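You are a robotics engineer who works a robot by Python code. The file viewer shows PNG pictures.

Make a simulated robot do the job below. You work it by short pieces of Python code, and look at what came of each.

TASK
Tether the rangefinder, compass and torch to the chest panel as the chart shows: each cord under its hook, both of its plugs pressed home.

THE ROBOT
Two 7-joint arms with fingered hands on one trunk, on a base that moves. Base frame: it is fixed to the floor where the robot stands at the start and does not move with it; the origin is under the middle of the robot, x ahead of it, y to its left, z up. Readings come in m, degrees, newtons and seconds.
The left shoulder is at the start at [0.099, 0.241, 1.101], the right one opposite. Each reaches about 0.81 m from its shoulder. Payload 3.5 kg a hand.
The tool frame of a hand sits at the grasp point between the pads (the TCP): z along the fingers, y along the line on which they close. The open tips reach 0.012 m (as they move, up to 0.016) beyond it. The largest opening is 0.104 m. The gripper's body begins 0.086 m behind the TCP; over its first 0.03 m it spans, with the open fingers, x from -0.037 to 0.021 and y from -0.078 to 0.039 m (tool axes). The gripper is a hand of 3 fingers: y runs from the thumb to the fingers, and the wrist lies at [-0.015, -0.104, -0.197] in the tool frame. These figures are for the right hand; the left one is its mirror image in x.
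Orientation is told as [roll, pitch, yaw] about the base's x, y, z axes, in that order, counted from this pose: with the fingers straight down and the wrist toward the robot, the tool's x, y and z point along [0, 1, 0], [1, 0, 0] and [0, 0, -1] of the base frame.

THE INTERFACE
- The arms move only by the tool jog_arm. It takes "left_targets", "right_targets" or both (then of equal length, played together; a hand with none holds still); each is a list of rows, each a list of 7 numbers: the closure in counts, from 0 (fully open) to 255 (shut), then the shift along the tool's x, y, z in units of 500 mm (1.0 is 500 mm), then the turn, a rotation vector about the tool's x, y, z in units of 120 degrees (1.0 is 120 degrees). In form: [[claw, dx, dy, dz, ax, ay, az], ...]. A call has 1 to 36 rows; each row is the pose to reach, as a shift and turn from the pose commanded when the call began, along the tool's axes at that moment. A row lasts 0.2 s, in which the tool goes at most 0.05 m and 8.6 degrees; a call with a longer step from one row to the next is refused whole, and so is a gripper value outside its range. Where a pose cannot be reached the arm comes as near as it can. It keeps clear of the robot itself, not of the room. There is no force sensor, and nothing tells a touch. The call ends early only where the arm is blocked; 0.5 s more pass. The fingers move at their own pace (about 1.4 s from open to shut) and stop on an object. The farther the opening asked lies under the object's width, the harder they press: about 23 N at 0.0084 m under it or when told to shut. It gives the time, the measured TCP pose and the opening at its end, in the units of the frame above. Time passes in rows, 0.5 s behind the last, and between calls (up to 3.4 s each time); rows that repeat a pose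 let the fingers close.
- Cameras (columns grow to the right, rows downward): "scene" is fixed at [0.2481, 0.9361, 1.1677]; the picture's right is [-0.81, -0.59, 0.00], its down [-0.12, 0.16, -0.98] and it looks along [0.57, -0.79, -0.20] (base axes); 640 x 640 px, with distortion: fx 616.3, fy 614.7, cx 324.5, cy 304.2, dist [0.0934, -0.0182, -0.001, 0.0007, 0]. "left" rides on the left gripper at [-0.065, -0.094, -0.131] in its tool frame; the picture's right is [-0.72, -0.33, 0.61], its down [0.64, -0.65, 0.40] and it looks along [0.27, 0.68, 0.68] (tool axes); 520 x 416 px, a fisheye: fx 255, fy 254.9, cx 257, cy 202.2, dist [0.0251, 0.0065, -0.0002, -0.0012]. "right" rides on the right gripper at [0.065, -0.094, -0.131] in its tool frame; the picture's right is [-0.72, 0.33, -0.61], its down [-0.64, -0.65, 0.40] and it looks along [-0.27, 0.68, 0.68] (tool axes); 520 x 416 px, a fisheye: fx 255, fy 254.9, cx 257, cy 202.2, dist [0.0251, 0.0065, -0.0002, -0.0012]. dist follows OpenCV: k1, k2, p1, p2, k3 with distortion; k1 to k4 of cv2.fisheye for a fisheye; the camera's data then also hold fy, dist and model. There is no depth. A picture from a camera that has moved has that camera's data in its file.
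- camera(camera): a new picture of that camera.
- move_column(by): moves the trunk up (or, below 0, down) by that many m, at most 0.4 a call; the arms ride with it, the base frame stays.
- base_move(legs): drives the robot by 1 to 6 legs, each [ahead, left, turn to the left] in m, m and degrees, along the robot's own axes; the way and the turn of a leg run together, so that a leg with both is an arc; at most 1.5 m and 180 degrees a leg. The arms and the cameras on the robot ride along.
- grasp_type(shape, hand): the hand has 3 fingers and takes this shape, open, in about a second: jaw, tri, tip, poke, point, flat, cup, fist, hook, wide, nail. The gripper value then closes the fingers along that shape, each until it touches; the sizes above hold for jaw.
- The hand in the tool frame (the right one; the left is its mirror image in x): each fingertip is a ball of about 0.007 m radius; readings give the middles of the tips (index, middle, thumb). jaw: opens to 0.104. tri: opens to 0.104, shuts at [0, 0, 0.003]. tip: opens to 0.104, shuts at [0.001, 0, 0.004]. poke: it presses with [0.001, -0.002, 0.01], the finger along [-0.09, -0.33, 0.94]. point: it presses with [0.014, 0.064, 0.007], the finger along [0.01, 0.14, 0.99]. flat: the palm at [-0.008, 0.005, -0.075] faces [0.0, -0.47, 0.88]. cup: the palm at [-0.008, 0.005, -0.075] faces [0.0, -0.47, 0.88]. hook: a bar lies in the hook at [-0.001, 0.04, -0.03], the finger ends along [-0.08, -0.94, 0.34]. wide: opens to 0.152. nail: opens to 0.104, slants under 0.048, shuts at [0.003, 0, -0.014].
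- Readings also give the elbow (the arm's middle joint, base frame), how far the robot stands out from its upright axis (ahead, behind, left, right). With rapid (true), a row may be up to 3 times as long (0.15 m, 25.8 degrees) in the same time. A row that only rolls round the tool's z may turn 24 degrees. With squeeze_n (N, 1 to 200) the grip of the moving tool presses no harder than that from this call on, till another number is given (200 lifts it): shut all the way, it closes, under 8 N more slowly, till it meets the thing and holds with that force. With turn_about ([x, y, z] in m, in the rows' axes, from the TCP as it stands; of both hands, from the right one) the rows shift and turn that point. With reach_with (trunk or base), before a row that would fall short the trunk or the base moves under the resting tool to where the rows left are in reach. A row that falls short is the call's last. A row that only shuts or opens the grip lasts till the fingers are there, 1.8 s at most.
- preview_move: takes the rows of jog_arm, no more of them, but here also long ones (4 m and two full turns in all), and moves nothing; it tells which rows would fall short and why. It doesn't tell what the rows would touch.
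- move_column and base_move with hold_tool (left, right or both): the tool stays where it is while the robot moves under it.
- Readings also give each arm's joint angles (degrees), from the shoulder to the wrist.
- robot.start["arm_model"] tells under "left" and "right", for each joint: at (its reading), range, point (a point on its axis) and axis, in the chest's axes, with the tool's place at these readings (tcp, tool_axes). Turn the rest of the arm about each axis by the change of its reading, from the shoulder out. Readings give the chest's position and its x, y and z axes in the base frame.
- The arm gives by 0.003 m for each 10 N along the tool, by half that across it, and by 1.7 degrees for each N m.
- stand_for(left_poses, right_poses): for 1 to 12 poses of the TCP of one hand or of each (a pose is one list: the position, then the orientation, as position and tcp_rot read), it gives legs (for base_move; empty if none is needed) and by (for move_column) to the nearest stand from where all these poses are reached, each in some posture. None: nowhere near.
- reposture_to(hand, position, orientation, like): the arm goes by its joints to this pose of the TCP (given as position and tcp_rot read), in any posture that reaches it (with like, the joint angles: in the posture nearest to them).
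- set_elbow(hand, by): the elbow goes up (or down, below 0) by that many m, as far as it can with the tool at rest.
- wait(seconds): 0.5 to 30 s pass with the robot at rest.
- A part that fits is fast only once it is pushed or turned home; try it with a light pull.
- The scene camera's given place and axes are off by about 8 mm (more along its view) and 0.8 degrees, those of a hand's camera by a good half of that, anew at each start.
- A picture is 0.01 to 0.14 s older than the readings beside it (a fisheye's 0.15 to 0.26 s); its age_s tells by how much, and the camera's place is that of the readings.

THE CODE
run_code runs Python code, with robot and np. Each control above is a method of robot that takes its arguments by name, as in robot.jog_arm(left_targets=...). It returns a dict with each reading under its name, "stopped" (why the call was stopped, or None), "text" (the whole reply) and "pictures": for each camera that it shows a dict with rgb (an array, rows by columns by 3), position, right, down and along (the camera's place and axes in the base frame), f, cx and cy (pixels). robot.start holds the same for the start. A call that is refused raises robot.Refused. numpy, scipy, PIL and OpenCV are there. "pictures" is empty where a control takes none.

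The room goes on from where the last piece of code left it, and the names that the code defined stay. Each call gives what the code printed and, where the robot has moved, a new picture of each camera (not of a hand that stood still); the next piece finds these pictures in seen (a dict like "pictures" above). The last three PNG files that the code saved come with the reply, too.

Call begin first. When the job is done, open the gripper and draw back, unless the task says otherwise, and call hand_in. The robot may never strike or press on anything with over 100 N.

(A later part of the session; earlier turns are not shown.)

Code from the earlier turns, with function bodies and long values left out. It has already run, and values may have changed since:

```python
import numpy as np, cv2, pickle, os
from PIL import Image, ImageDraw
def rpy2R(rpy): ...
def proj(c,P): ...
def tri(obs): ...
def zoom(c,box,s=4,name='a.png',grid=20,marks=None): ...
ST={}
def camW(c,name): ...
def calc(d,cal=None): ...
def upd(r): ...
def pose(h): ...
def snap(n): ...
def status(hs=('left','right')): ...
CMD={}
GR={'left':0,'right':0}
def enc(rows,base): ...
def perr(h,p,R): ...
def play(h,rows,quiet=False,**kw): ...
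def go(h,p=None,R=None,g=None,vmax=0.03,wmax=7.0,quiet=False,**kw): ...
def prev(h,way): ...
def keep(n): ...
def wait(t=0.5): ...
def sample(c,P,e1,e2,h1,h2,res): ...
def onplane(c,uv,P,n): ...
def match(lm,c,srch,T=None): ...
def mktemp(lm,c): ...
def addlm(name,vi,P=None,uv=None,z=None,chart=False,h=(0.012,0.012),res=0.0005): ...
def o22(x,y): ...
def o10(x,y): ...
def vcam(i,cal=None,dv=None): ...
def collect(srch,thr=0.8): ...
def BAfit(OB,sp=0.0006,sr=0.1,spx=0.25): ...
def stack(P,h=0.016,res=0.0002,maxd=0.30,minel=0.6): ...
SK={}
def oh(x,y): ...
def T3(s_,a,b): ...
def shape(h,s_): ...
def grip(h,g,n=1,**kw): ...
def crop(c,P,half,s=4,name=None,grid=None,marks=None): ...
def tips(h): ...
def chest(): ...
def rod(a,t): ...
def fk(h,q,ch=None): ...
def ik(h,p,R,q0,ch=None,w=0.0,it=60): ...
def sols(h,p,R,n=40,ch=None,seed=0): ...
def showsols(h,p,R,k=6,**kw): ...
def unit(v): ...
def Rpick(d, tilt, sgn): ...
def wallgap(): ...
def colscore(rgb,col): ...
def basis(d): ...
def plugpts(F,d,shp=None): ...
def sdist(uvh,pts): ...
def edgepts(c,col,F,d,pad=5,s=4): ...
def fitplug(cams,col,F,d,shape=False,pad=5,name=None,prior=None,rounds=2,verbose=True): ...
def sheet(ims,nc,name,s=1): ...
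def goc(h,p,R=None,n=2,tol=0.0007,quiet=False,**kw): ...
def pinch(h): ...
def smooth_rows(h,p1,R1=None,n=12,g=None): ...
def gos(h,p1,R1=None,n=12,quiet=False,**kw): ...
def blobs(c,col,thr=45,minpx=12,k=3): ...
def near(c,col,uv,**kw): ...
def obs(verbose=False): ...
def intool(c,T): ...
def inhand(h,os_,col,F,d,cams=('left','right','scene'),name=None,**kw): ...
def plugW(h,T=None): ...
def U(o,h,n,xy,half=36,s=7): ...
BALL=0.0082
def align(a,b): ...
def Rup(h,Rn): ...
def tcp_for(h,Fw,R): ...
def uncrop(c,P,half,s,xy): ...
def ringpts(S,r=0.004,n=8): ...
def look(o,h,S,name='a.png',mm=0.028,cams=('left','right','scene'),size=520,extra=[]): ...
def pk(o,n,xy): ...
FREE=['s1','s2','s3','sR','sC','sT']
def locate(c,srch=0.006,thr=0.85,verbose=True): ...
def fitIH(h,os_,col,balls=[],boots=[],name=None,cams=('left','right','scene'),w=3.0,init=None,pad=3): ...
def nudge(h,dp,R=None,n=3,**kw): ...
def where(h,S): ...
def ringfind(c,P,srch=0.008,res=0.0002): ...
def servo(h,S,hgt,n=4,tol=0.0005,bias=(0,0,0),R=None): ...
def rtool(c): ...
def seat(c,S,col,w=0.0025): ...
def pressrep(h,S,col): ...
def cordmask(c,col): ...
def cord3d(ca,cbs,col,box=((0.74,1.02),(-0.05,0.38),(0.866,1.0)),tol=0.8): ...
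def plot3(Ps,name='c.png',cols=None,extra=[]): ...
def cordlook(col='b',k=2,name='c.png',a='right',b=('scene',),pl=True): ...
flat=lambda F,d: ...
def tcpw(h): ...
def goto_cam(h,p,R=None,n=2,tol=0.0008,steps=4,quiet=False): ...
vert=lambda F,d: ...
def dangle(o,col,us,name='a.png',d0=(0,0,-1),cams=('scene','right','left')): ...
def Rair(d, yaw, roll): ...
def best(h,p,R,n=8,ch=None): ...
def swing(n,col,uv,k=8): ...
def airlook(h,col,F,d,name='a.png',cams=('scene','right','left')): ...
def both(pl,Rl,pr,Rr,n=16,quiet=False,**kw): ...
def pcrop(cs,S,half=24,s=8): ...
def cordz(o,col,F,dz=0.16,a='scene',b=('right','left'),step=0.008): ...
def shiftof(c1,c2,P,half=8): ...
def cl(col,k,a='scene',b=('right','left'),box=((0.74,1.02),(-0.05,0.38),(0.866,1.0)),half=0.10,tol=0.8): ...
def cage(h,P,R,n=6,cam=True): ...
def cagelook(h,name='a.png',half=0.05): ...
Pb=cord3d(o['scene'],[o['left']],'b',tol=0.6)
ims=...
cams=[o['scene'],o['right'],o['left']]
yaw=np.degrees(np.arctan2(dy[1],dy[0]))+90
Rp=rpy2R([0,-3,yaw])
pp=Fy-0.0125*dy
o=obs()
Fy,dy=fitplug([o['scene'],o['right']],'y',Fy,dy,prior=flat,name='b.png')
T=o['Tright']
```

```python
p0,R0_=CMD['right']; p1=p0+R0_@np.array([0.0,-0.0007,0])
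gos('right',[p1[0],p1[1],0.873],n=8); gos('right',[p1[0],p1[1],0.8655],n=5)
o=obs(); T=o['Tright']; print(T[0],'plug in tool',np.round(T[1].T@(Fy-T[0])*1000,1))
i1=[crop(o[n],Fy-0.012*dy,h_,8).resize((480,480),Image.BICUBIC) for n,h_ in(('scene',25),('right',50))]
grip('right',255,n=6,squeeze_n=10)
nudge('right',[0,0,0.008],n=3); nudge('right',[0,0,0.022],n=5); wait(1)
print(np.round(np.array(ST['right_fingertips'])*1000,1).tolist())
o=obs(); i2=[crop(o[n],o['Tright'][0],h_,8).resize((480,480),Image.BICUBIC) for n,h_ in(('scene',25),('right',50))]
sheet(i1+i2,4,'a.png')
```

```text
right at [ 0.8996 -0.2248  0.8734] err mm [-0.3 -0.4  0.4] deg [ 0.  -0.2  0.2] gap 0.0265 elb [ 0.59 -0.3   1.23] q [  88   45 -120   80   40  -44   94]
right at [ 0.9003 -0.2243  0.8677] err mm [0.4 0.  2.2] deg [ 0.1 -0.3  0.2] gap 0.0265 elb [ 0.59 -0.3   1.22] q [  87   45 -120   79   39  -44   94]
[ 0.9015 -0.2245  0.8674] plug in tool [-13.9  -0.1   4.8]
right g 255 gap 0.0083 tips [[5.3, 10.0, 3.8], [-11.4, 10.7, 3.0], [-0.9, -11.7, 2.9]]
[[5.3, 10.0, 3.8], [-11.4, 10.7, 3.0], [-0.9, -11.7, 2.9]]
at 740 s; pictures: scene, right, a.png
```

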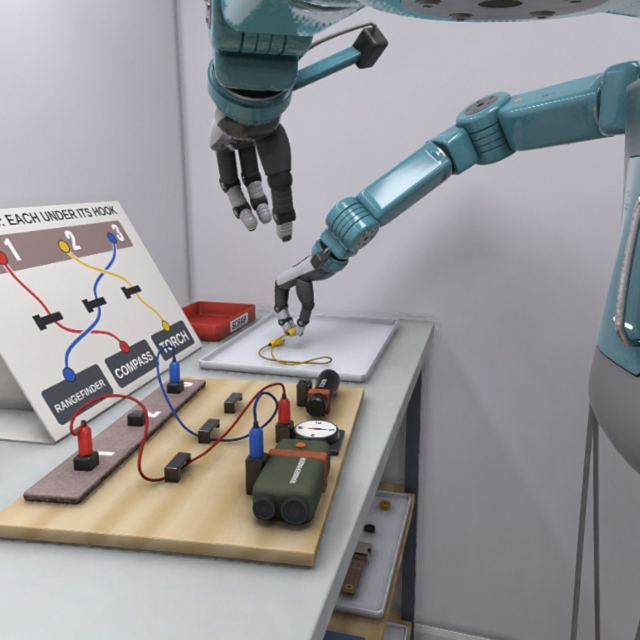

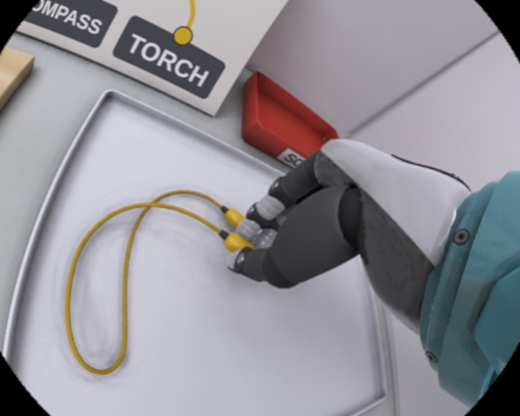

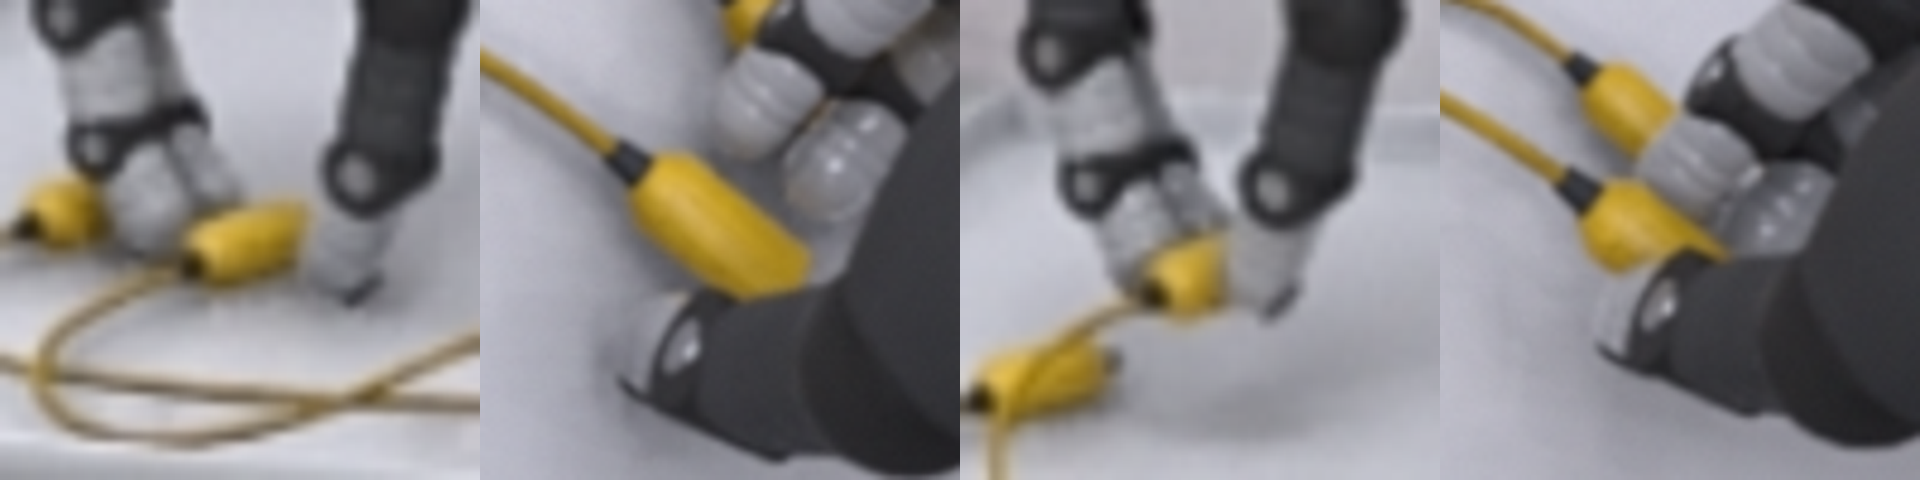

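```python
gos('right',[0.90,-0.22,1.02],rpy2R([-10,-3,-22]),n=12)
upd(robot.move_column(by=0.21)); CMD.clear(); print(np.round(np.array(ST['right_fingertips'])*1000,1).tolist())
c1=snap('scene')
gos('left',[0.74,0.24,1.14],rpy2R([-25,-5,-35]),n=12)
prev('right',[([0.88,-0.21,1.40],rpy2R([-15,-15,-10])),([0.78,0.0,1.46],rpy2R([-15,-25,10]))])
gos('right',[0.88,-0.21,1.40],rpy2R([-15,-15,-10]),n=18); print(np.round(np.array(ST['right_fingertips'])*1000,1).tolist())
c2=snap('scene'); sheet([Image.fromarray(c['rgb']) for c in(c1,c2)],2,'a.png'); print(wallgap())
```

```text
right at [ 0.9012 -0.2207  1.0196] err mm [ 1.2 -0.7 -0.4] deg [ 0.2  0.  -0.1] gap 0.0079 elb [ 0.58 -0.31  1.31] q [ 110   47 -122   91   56  -64   77]
[[6.9, 10.6, 4.3], [-9.5, 11.3, 3.0], [2.0, -11.8, 3.1]]
left at [0.7378 0.2389 1.1398] err mm [-2.2 -1.1 -0.2] deg [-0.2 -0.3 -0. ] gap 0.0366 elb [0.5  0.58 1.32] q [ 44  48 -62 104  73 -42  16]
8 every row is in reach
right fingertips at the last pose, as now bent (base frame): [[0.733, 0.298, 1.459], [0.74, 0.283, 1.463], [0.717, 0.283, 1.451]]
right at [ 0.8811 -0.2077  1.3975] err mm [ 1.1  2.3 -2.5] deg [-0.1  0.3 -0.2] gap 0.0066 elb [ 0.55 -0.32  1.46] q [ 83  50 -64 100  38 -90  45]
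[[6.9, 10.6, 4.3], [-10.8, 10.9, 3.5], [2.0, -11.8, 3.1]]
0.14147616449488631
at 753 s; pictures: scene, right, left, a.png
```

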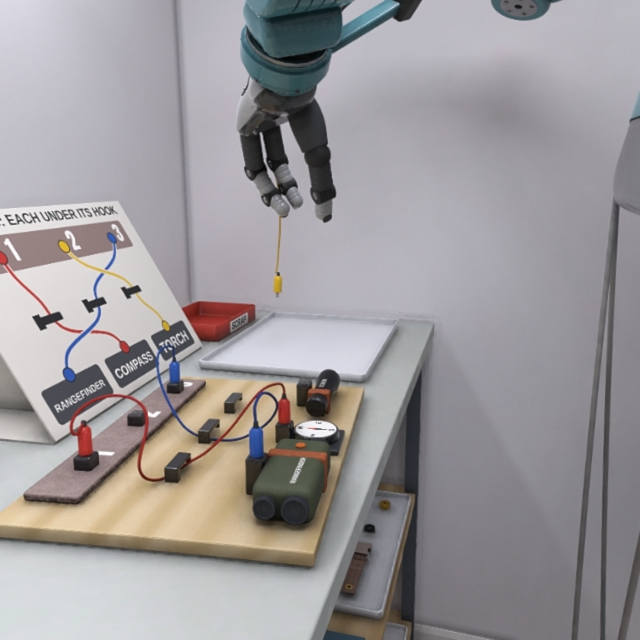

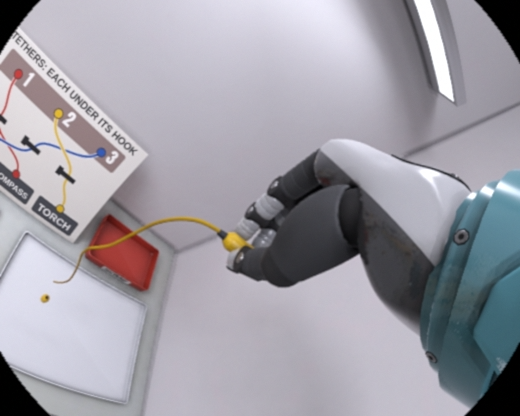

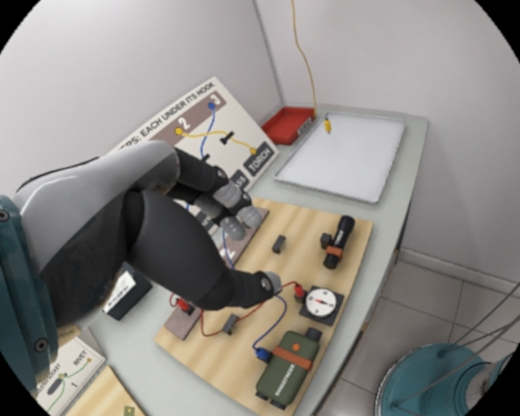

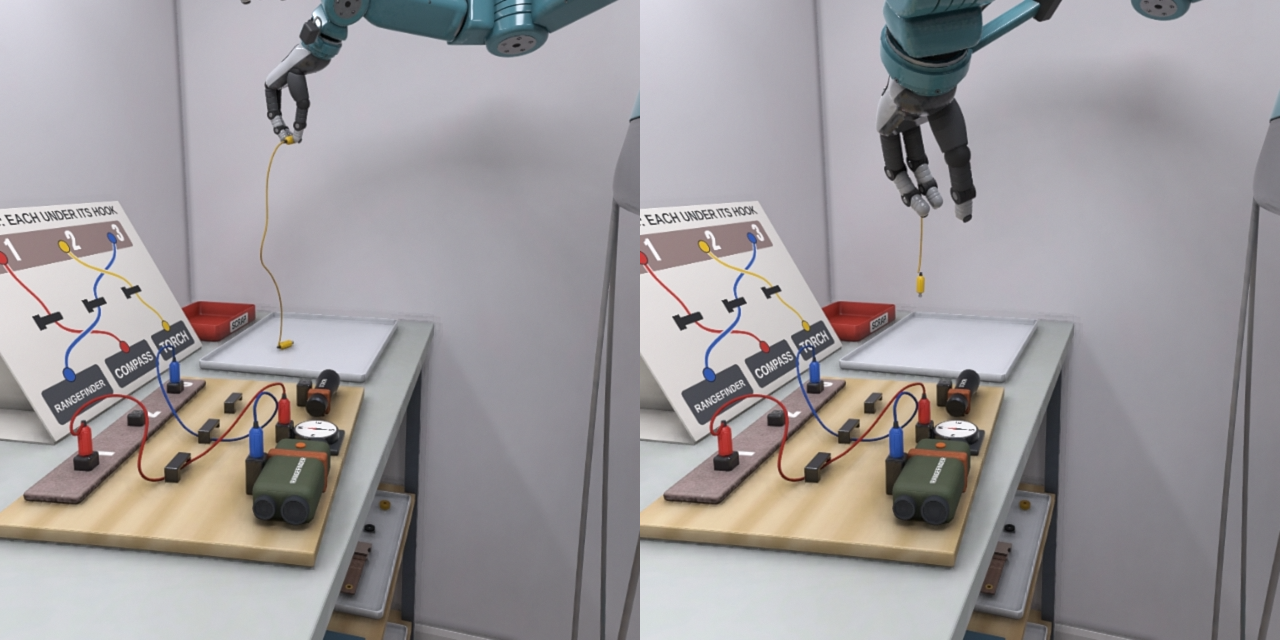

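```python
gos('right',[0.85,-0.17,1.47],rpy2R([-15,-25,0]),n=14)
gos('right',[0.76,0.03,1.50],rpy2R([-10,-30,15]),n=34); print(np.round(np.array(ST['right_fingertips'])*1000,1).tolist())
wait(14); o=obs()
for n in('scene','left','right'): print(n,[(np.round(b[0]),b[1]) for b in blobs(o[n],'y',thr=60,k=3)])
print(np.round(o['tipsright']*1000,1).tolist(),[proj(o[n],np.array([0.75,0.06,1.09])) for n in('scene','left','right')])
```

```text
right at [ 0.8494 -0.1691  1.4692] err mm [-0.6  0.9 -0.8] deg [-0.  -0.   0.3] gap 0.0068 elb [ 0.53 -0.34  1.48] q [ 86  55 -59 114  40 -89  45]
right at [0.7602 0.0337 1.4983] err mm [ 0.2  3.7 -1.7] deg [-0.5 -0.1 -0. ] gap 0.0001 elb [ 0.6  -0.25  1.5 ] q [  92   33  -59  130   42 -103   60]
[[5.8, 4.2, 4.3], [-10.8, 2.7, 3.0], [-1.9, -3.8, 2.2]]
scene [(array([ 64., 246.]), np.int32(75)), (array([165., 326.]), np.int32(38)), (array([282., 362.]), np.int32(92)), (array([319., 365.]), np.int32(43))]
left [(array([179., 131.]), np.int32(37)), (array([253., 150.]), np.int32(15)), (array([323., 180.]), np.int32(39)), (array([348., 185.]), np.int32(30))]
right [(array([147., 273.]), np.int32(30)), (array([138., 340.]), np.int32(18)), (array([ 92., 392.]), np.int32(39)), (array([ 82., 412.]), np.int32(36))]
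[[5.8, 4.2, 4.3], [-10.8, 2.7, 3.0], [-1.9, -3.8, 2.2]] [array([337.558, 238.688]), array([342.4564, 155.5797]), array([ 28.5392, 360.2651])]
at 780 s; pictures: scene, right
```

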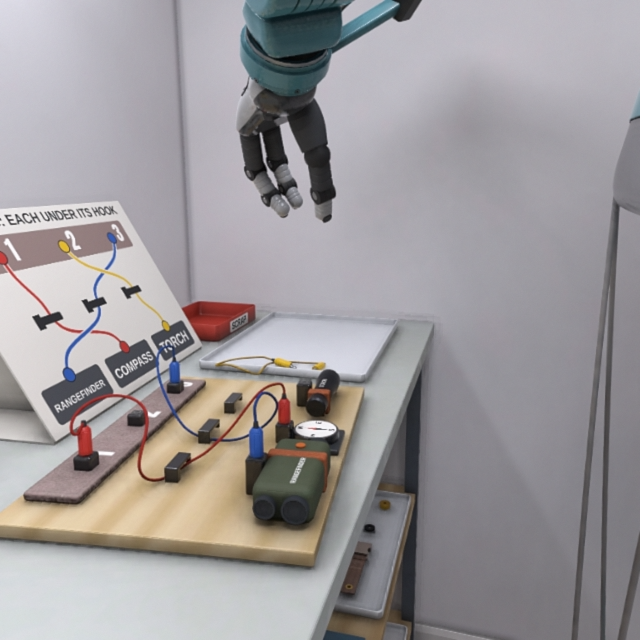

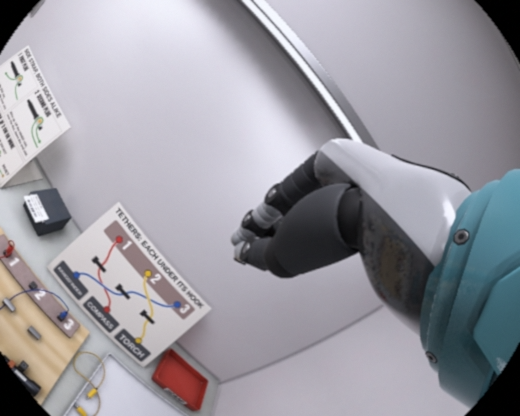

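```python
print({k:[float(x) for x in seat(o['scene'],SK[k],c_)] for k,c_ in(('s1','r'),('sC','r'),('s3','b'),('sR','b'))})
shape('right','nail')
gos('left',[0.76,0.24,1.32],rpy2R([-20,-10,-40]),n=12)
gos('right',[0.84,-0.13,1.22],rpy2R([10,-5,0]),n=16)
upd(robot.move_column(by=-0.21)); CMD.clear()
o=obs(); status()
ims=[crop(o[n],np.array([0.90,-0.10,0.87]),h_,6).resize((640,640),Image.BICUBIC) for n,h_ in(('scene',70),('right',120),('left',55))]; sheet(ims,3,'a.png')
print(np.round(o['tipsright']*1000,1).tolist(),ST['right_finger_gap'])
```

```text
{'s1': [-1.8, 29.4], 'sC': [-2.4, 27.2], 's3': [-1.4, 27.8], 'sR': [-2.4, 27.4]}
left at [0.7582 0.2418 1.3197] err mm [-1.8  1.8 -0.3] deg [-0.1 -0.   0.5] gap 0.0366 elb [0.53 0.59 1.39] q [ 63  49 -53 112  83 -60  20]
right at [ 0.839  -0.1276  1.219 ] err mm [-1.   2.4 -1. ] deg [-0.3 -0.   0.1] gap 0.099 elb [ 0.49 -0.34  1.39] q [ 59  58 -62 105  50 -58  52]
left [0.7588 0.2388 1.1101] rpy [-20.1 -10.1 -40.1] gap 0.0366 tri elb [0.553 0.584 1.147] q [57.0, 46.4, -40.7, 118.2, 78.2, -67.5, 22.3]
right [ 0.8393 -0.1287  1.0099] rpy [ 9.8 -5.2  0.1] gap 0.099 nail elb [ 0.497 -0.339  1.131] q [43.8, 54.0, -38.4, 111.9, 44.8, -67.7, 45.6]
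t 791.0 base [0.3118 0.1365] -0.2 chest [0.3416 0.1381 1.266 ] travel [-0.358, 0.396]
[[2.0, 58.4, 2.2], [-9.3, -3.3, -47.8], [0.4, -60.5, 2.0]] 0.099
at 791 s; pictures: scene, right, left, a.png
```

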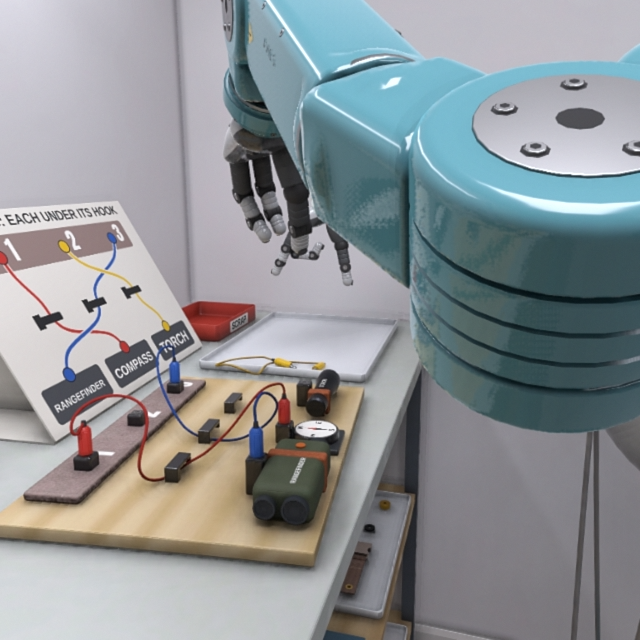

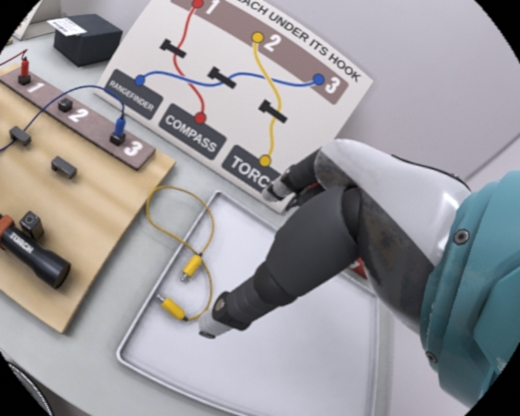

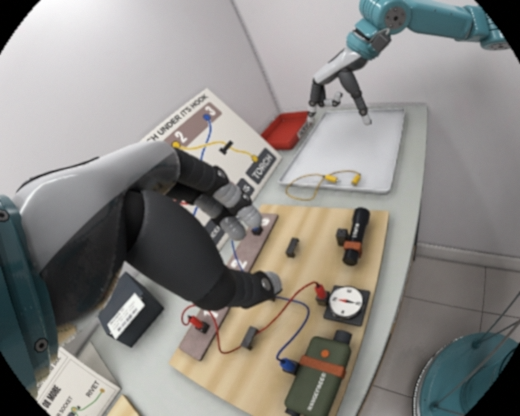

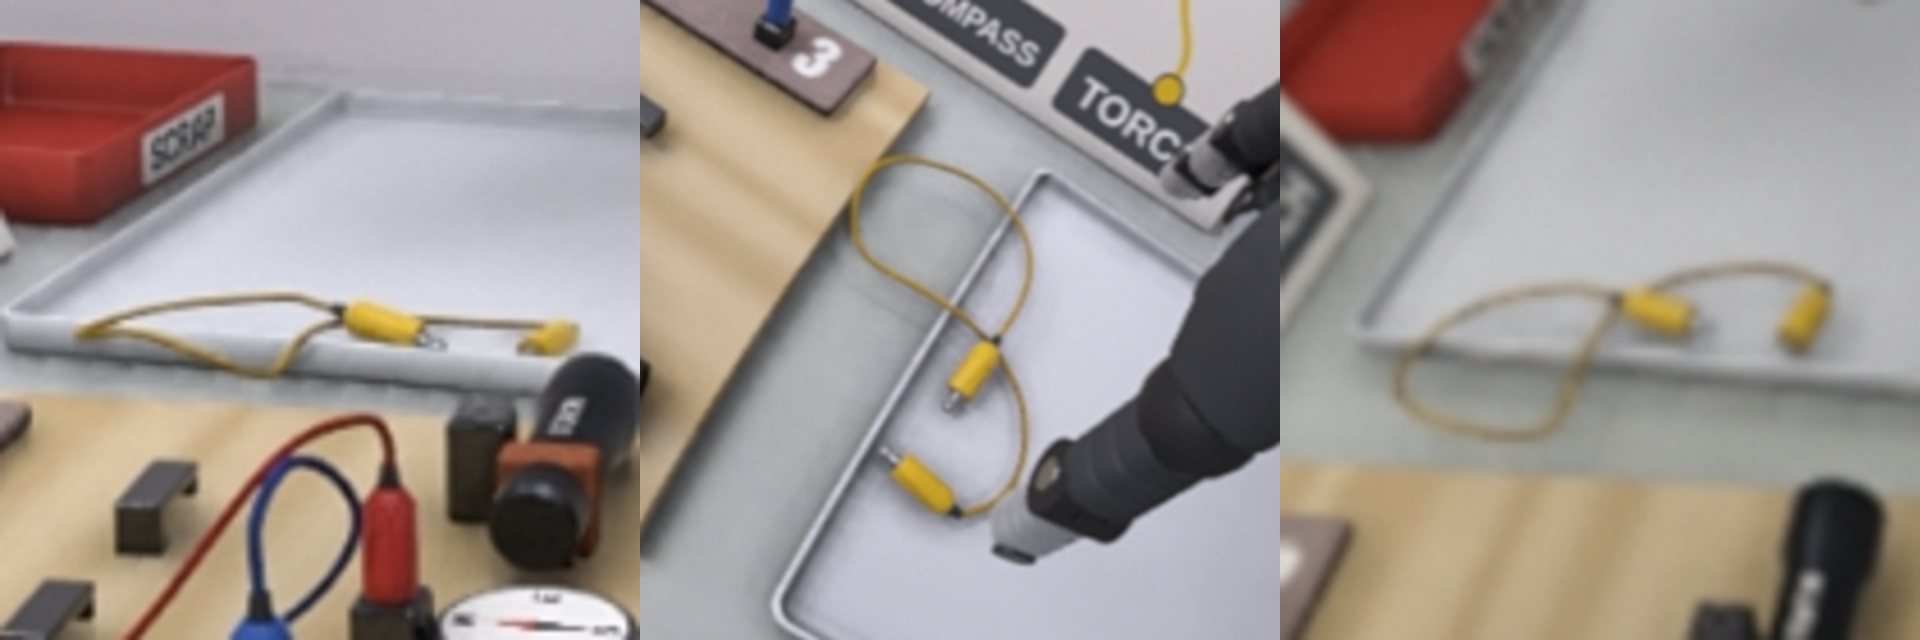

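```python
gos('left',[0.80,0.16,1.14],rpy2R([-20,-10,-30]),n=10); upd(robot.set_elbow(hand='left',by=0.10)); CMD.clear()
M,res=tri([(o['right'],near(o['right'],'y',np.array([173,308]))),(o['left'],near(o['left'],'y',np.array([357,179]))),(o['scene'],near(o['scene'],'y',np.array([319,365])))]); print(M,res)
cams=[o['scene'],o['right'],o['left']]
Fy,dy=fitplug(cams,'y',M+[0,0.012,0],[0,1,0],prior=flat,name='b.png',rounds=3)
for g in(150,180,200,215): grip('right',g,n=1)
grip('right',200,n=1)
o=obs(); crop(o['scene'],o['Tright'][0],40,8,'a.png')
```

```text
left at [0.8011 0.1622 1.1404] err mm [1.1 2.2 0.4] deg [ 0.3  0.1 -0.2] gap 0.0366 elb [0.61 0.51 1.15] q [ 67  30 -48 112  61 -74  41]
[ 0.8231 -0.1216  0.8652] [-0.   0.1 -0.  -0.  -0.1 -0. ]
plug y F [ 0.8262 -0.1086  0.8625] d [ 0.154  0.988 -0.   ] mid [ 0.8243 -0.121   0.8625] n 3 med [0.48 0.41 0.47] 
right g 150 gap 0.0432 tips [[0.8, 28.5, -14.6], [-9.3, -3.3, -47.8], [0.3, -28.5, -15.1]]
right g 180 gap 0.0316 tips [[1.6, 23.3, -14.2], [-9.0, -2.7, -46.9], [1.9, -24.4, -15.9]]
right g 200 gap 0.022 tips [[2.6, 19.1, -13.7], [-8.6, -4.2, -47.2], [2.1, -18.8, -15.3]]
right g 215 gap 0.0175 tips [[3.6, 16.0, -14.3], [-8.6, -4.2, -47.2], [3.3, -15.8, -14.9]]
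right g 200 gap 0.022 tips [[2.6, 18.0, -14.4], [-8.6, -4.2, -47.2], [2.6, -19.1, -15.9]]
at 801 s; pictures: scene, right, left, b.png, a.png
```

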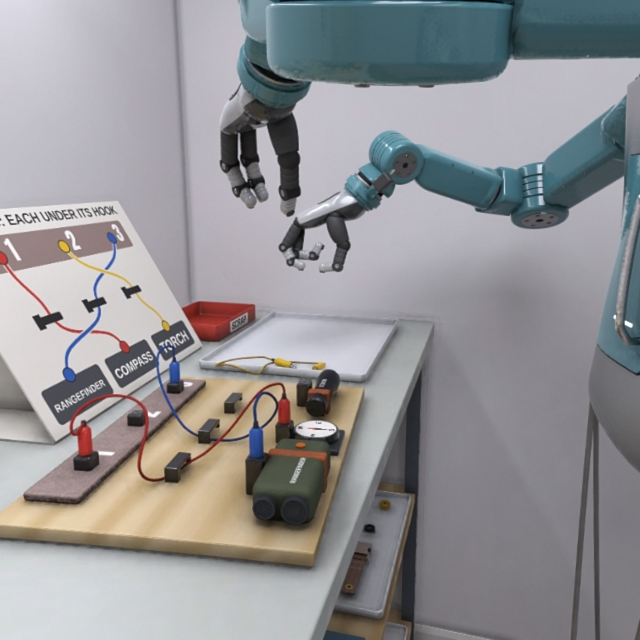

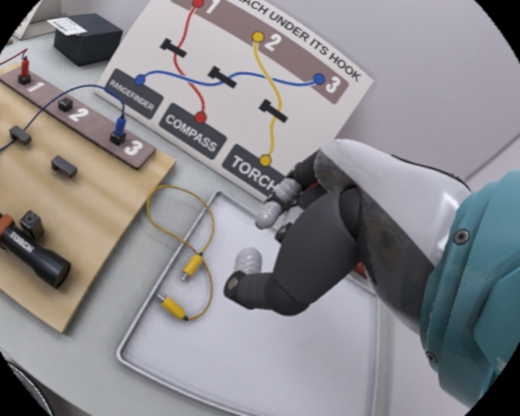

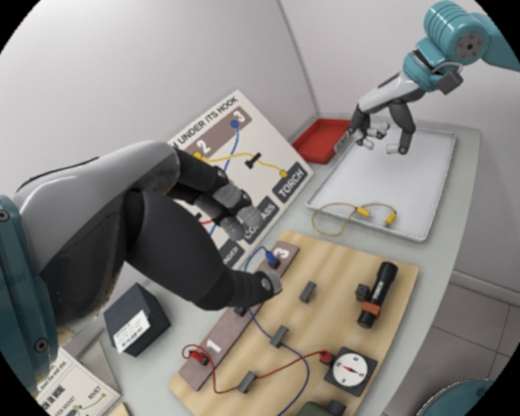

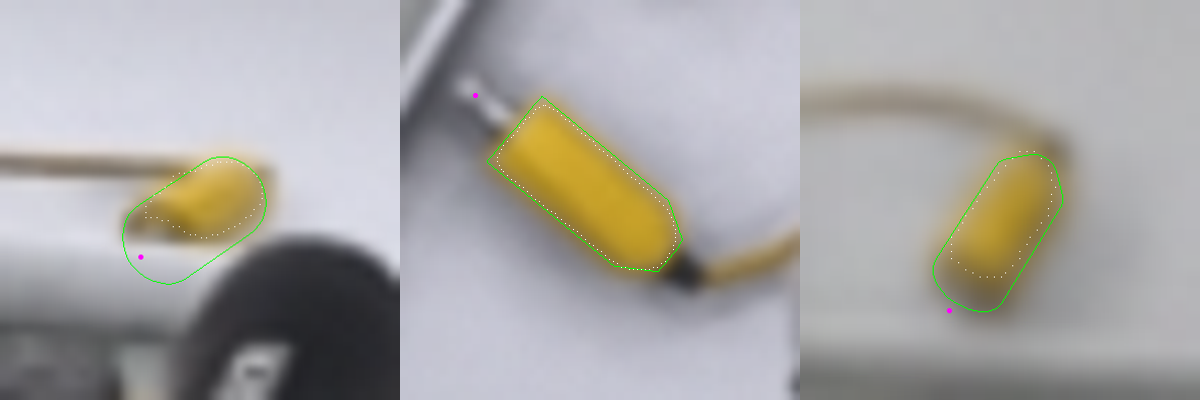

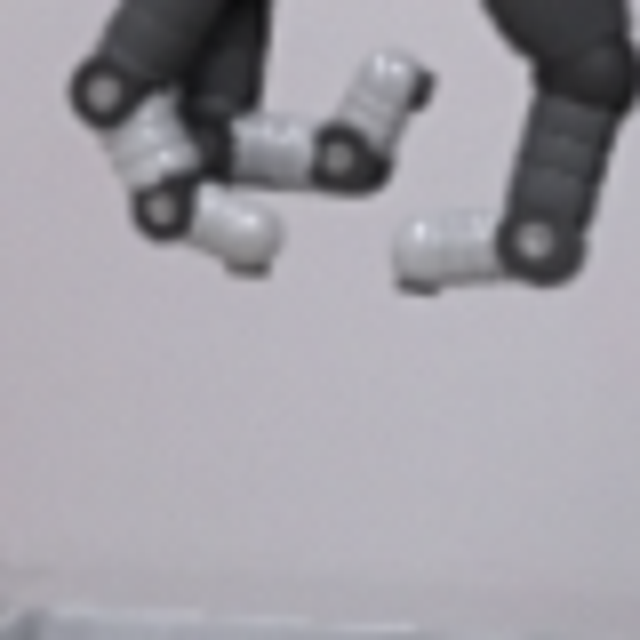

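```python
yaw=np.degrees(np.arctan2(dy[1],dy[0]))-90-2; Rp=rpy2R([0,0,yaw]); print(yaw)
NAIL=np.array([0.0026,-0.0005,-0.015]); mid=Fy-0.0135*dy
goto_cam('right',mid+[0,0,0.03]-Rp@NAIL,Rp,steps=14)
o=obs(); Fy,dy=fitplug([o['right']],'y',Fy,dy,prior=flat,name='b.png'); 
T=o['Tright']; print(np.round(o['tipsright']*1000,1).tolist(),'plug mid in tool',np.round(T[1].T@(Fy-0.0135*dy-T[0])*1000,1),np.round(T[1].T@dy,3),o['right'].get('nlm'))
F2,d2=fitplug([o['scene'],o['right'],o['left']],'y',[0.865,-0.113,0.864],[-0.95,0.1,-0.25],rounds=3)
print('P2 ball in tool',np.round(T[1].T@(F2+BALL*d2-T[0])*1000,1),'mid',np.round(T[1].T@(F2-0.012*d2-T[0])*1000,1))
ims=[crop(o[n],mid+[0.01,0,0.01],h_,8).resize((620,620),Image.BICUBIC) for n,h_ in(('scene',45),('right',90),('left',35))]; sheet(ims,3,'a.png')
```

```text
-10.886792504217567
right at [ 0.8231 -0.1241  0.8767] err mm [-1.   0.5 -0.8] lm 2 elb [ 0.5  -0.29  1.07] q [ 36  43 -47 104  21 -73  57]
plug y F [ 0.8263 -0.1097  0.8625] d [ 0.176  0.984 -0.   ] mid [ 0.8241 -0.122   0.8625] n 1 med [0.22] 
[[2.6, 18.0, -14.4], [-8.6, -4.2, -47.2], [2.6, -19.1, -15.9]] plug mid in tool [ 1.7  0.7 13.7] [ 1.    -0.008 -0.002] 2
plug y F [ 0.8716 -0.1139  0.8663] d [-0.988  0.147 -0.049] mid [ 0.884  -0.1157  0.8669] n 3 med [0.88 0.3  0.4 ] 
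P2 ball in tool [19.1 37.7 10.2] mid [19.8 57.9  9.1]
at 805 s; pictures: scene, right, b.png, a.png
```

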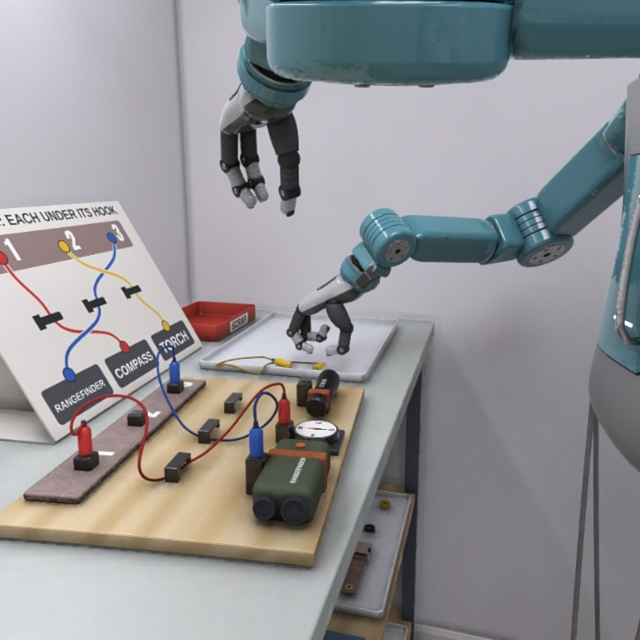

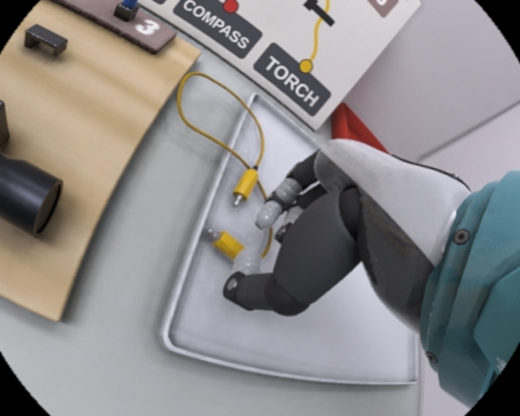

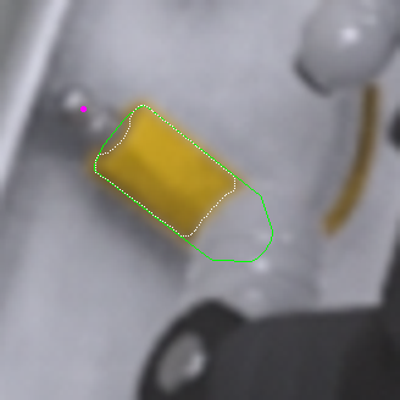

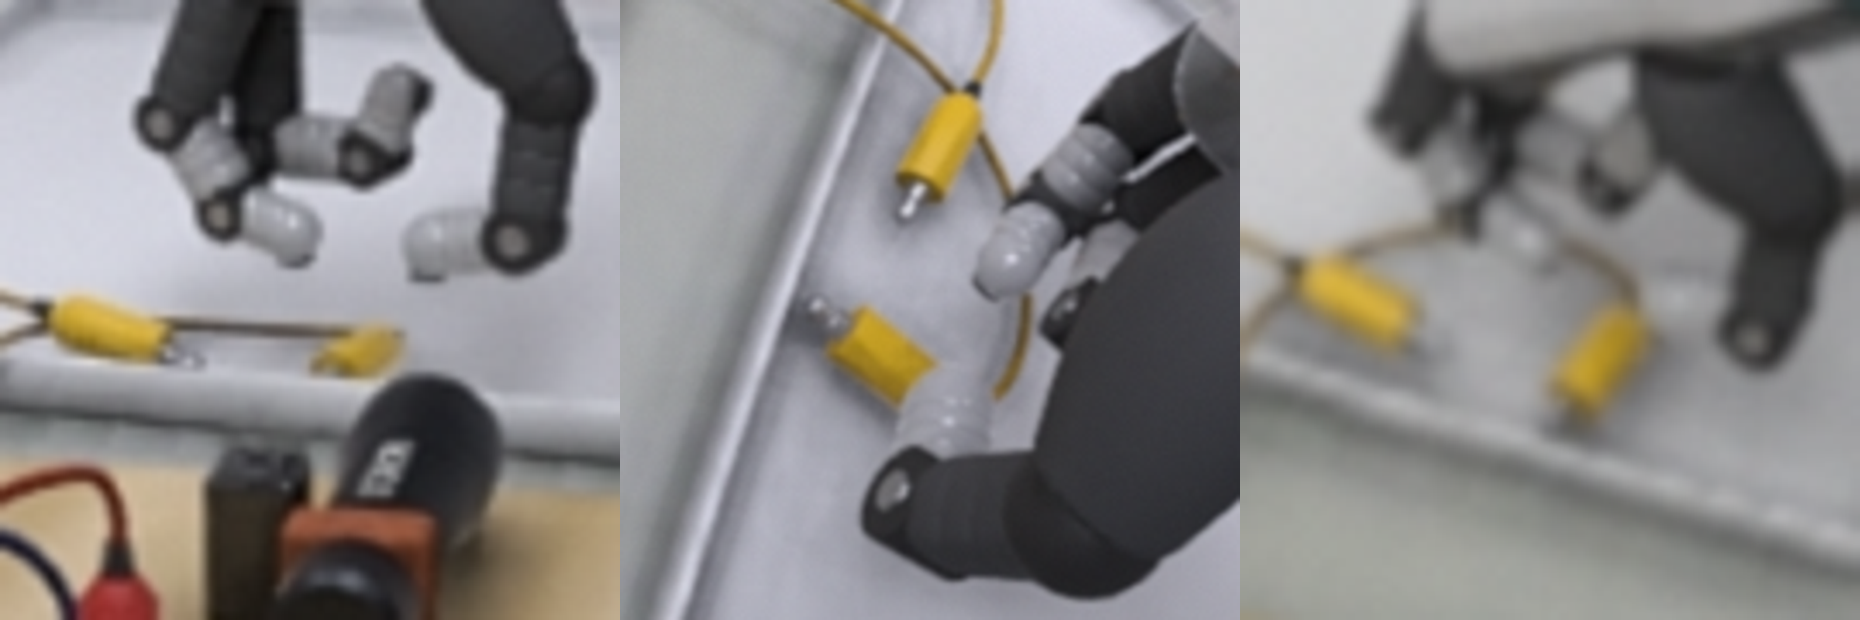

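```python
p0,R0_=CMD['right']; Rp=rpy2R([0,2,yaw]); p1=p0+R0_@np.array([-0.0008,0.001,0])
gos('right',p1+[0,0,-0.02],Rp,n=6)
for dz in(-0.004,-0.003,-0.002):
    nudge('right',[0,0,dz],n=2); T,c=tcpw('right'); print(round(CMD['right'][0][2],4),round(pose('right')[0][2],4),round(T[0][2],4),np.round(np.array(ST['right_fingertips'])[[0,2]]*1000,1).tolist())
def pair(o,P,hs=(25,55)): return [crop(o[n],P,h_,8).resize((480,480),Image.BICUBIC) for n,h_ in zip(('scene','right'),hs)]
o=obs(); i1=pair(o,mid)
grip('right',255,n=8,squeeze_n=5)
o=obs(); i2=pair(o,mid)
nudge('right',[0,0,0.008],n=2); nudge('right',[0,0,0.022],n=5); wait(1)
print(np.round(np.array(ST['right_fingertips'])*1000,1).tolist())
o=obs(); i3=pair(o,mid+[0,0,0.03]); wait(10); o=obs(); i4=pair(o,mid+[0,0,0.03]); print(np.round(np.array(ST['right_fingertips'])*1000,1).tolist())
sheet(i1+i2+i3+i4,4,'a.png')
```

```text
right at [ 0.8231 -0.1246  0.8564] err mm [-1.9  1.  -1.1] deg [0.2 0.1 0.3] gap 0.022 elb [ 0.5  -0.29  1.07] q [ 36  42 -48 100  22 -71  56]
0.8535 0.8536 0.8532 [[2.6, 18.0, -14.4], [2.6, -19.1, -15.9]]
0.8505 0.8489 0.8501 [[2.6, 18.0, -14.4], [2.6, -19.1, -15.9]]
0.8485 0.8486 0.8485 [[2.6, 18.0, -14.4], [2.6, -19.1, -15.9]]
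right g 255 gap 0.0083 tips [[3.8, 10.1, -12.8], [-9.2, -2.8, -56.3], [3.2, -12.3, -16.0]]
[[4.1, 10.0, -13.9], [-9.4, -2.8, -56.4], [3.0, -13.8, -15.0]]
[[4.1, 10.0, -13.9], [-9.4, -2.8, -56.4], [3.0, -13.8, -15.0]]
at 824 s; pictures: scene, right, a.png
```

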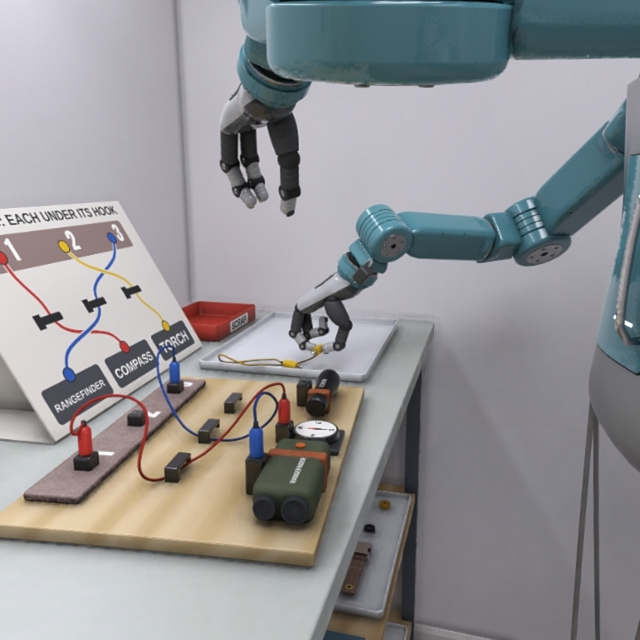

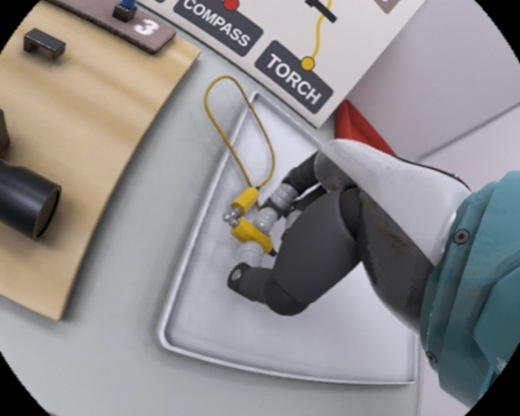

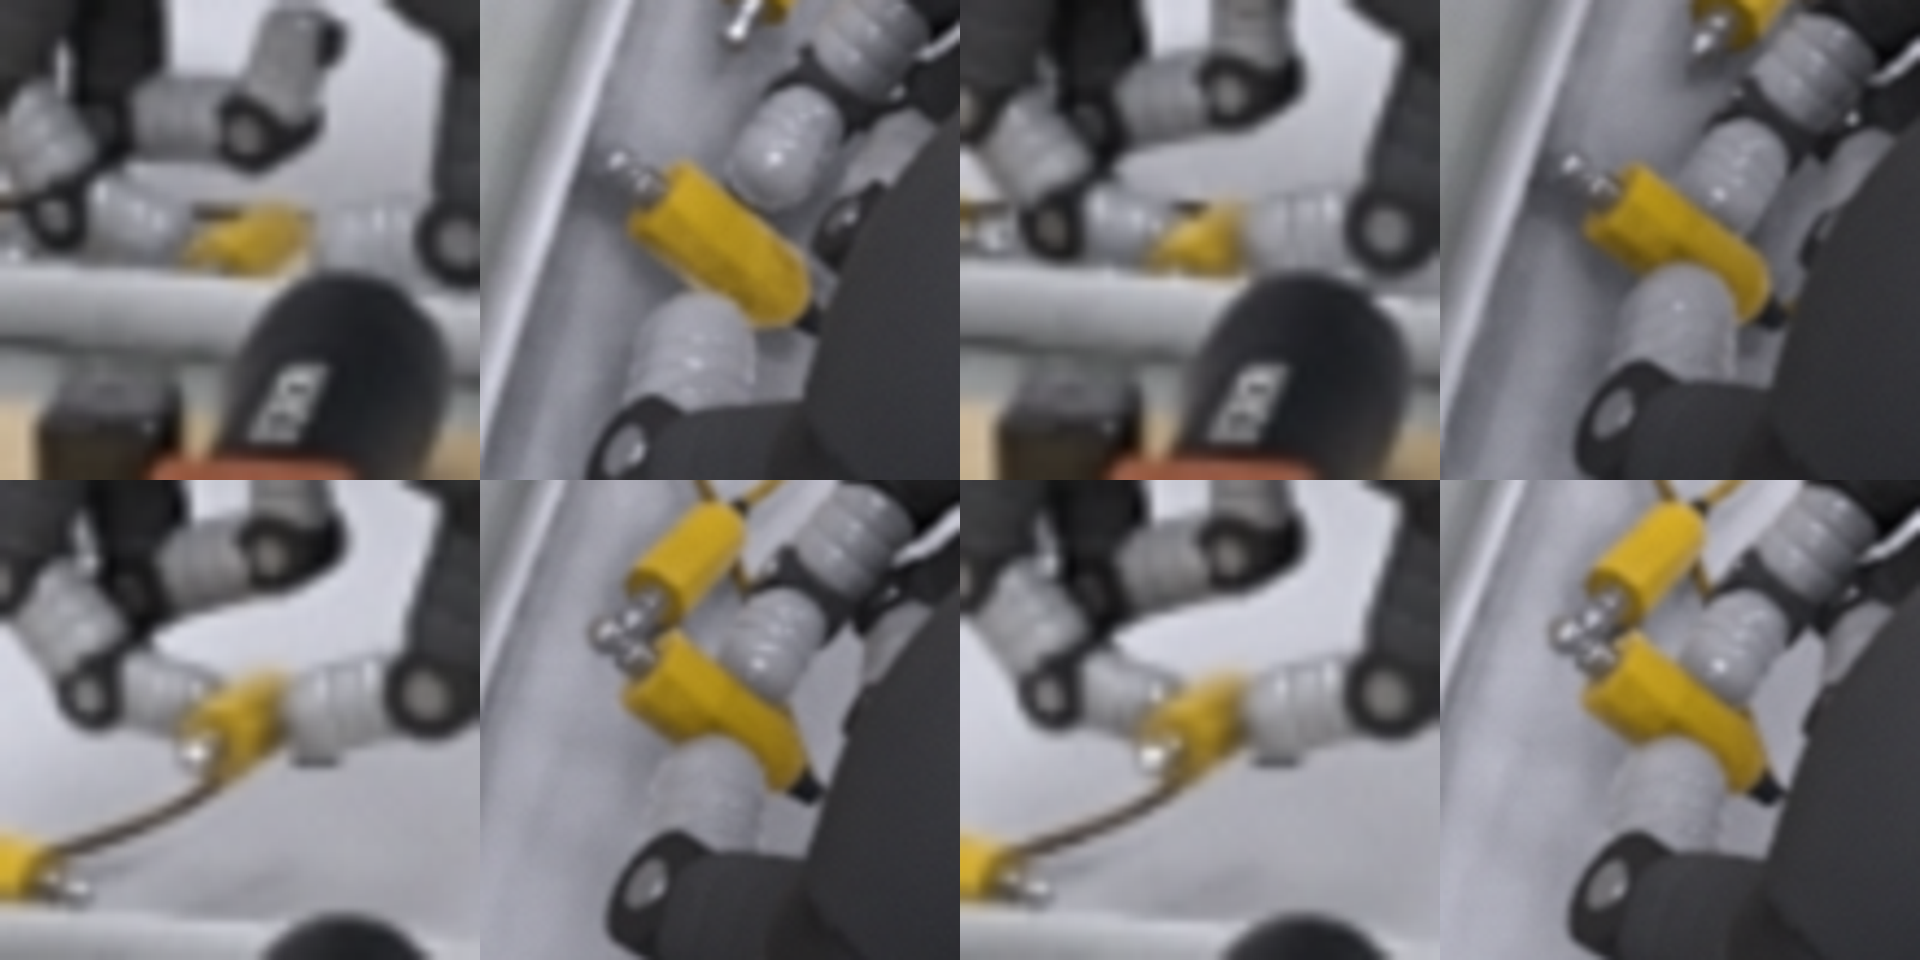

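```python
def hold(h): 
    c=snap(h); im=zoom(c,(212,192,302,282),5,None,None); print(ST['time'],np.round(np.array(ST[h+'_fingertips'])[[0,2]]*1000,1).tolist(),ST[h+'_finger_gap']); return im
ims=[hold('right')]
gos('right',[0.86,-0.15,1.03],rpy2R([0,-5,-10]),n=12); ims.append(hold('right'))
upd(robot.move_column(by=0.21)); CMD.clear(); ims.append(hold('right'))
gos('right',[0.86,-0.15,1.33],rpy2R([0,-10,-5]),n=12); ims.append(hold('right'))
wait(8); ims.append(hold('right')); wait(8); ims.append(hold('right'))
sheet(ims,3,'a.png'); status()
```

```text
824.2 [[4.1, 10.0, -13.9], [3.0, -13.8, -15.0]] 0.0085
right at [ 0.86   -0.1499  1.0291] err mm [-0.   0.1 -0.9] deg [0.1 0.2 0.1] gap 0.0084 elb [ 0.54 -0.31  1.12] q [ 50  47 -40 110  33 -85  50]
826.9 [[2.7, 10.3, -13.0], [2.4, -13.5, -16.2]] 0.0084
830.2 [[3.1, 9.8, -14.2], [1.6, -13.0, -16.3]] 0.0089
right at [ 0.8587 -0.151   1.3313] err mm [-1.3 -1.   1.3] deg [ 0.2  0.3 -0.1] gap 0.0089 elb [ 0.54 -0.28  1.34] q [ 51  37 -25 107  32 -94  33]
833.2 [[3.1, 9.8, -14.2], [1.6, -13.0, -16.3]] 0.0089
841.3 [[3.1, 9.8, -14.2], [2.2, -14.2, -15.1]] 0.0083
849.3 [[4.3, 9.8, -13.5], [2.9, -14.0, -14.7]] 0.0078
left [0.8017 0.1599 1.3505] rpy [-19.9  -9.8 -29.7] gap 0.0366 tri elb [0.593 0.513 1.393] q [69.9, 31.6, -55.7, 104.7, 65.2, -66.9, 40.1]
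right [ 0.8587 -0.1509  1.3312] rpy [ 0.2 -9.7 -5.1] gap 0.0078 nail elb [ 0.54  -0.277  1.336] q [50.7, 37.3, -25.1, 106.8, 32.0, -94.0, 33.3]
t 849.3 base [0.3119 0.1365] -0.2 chest [0.3154 0.1374 1.4734] travel [-0.568, 0.186]
at 849 s; pictures: scene, right, left, a.png
```

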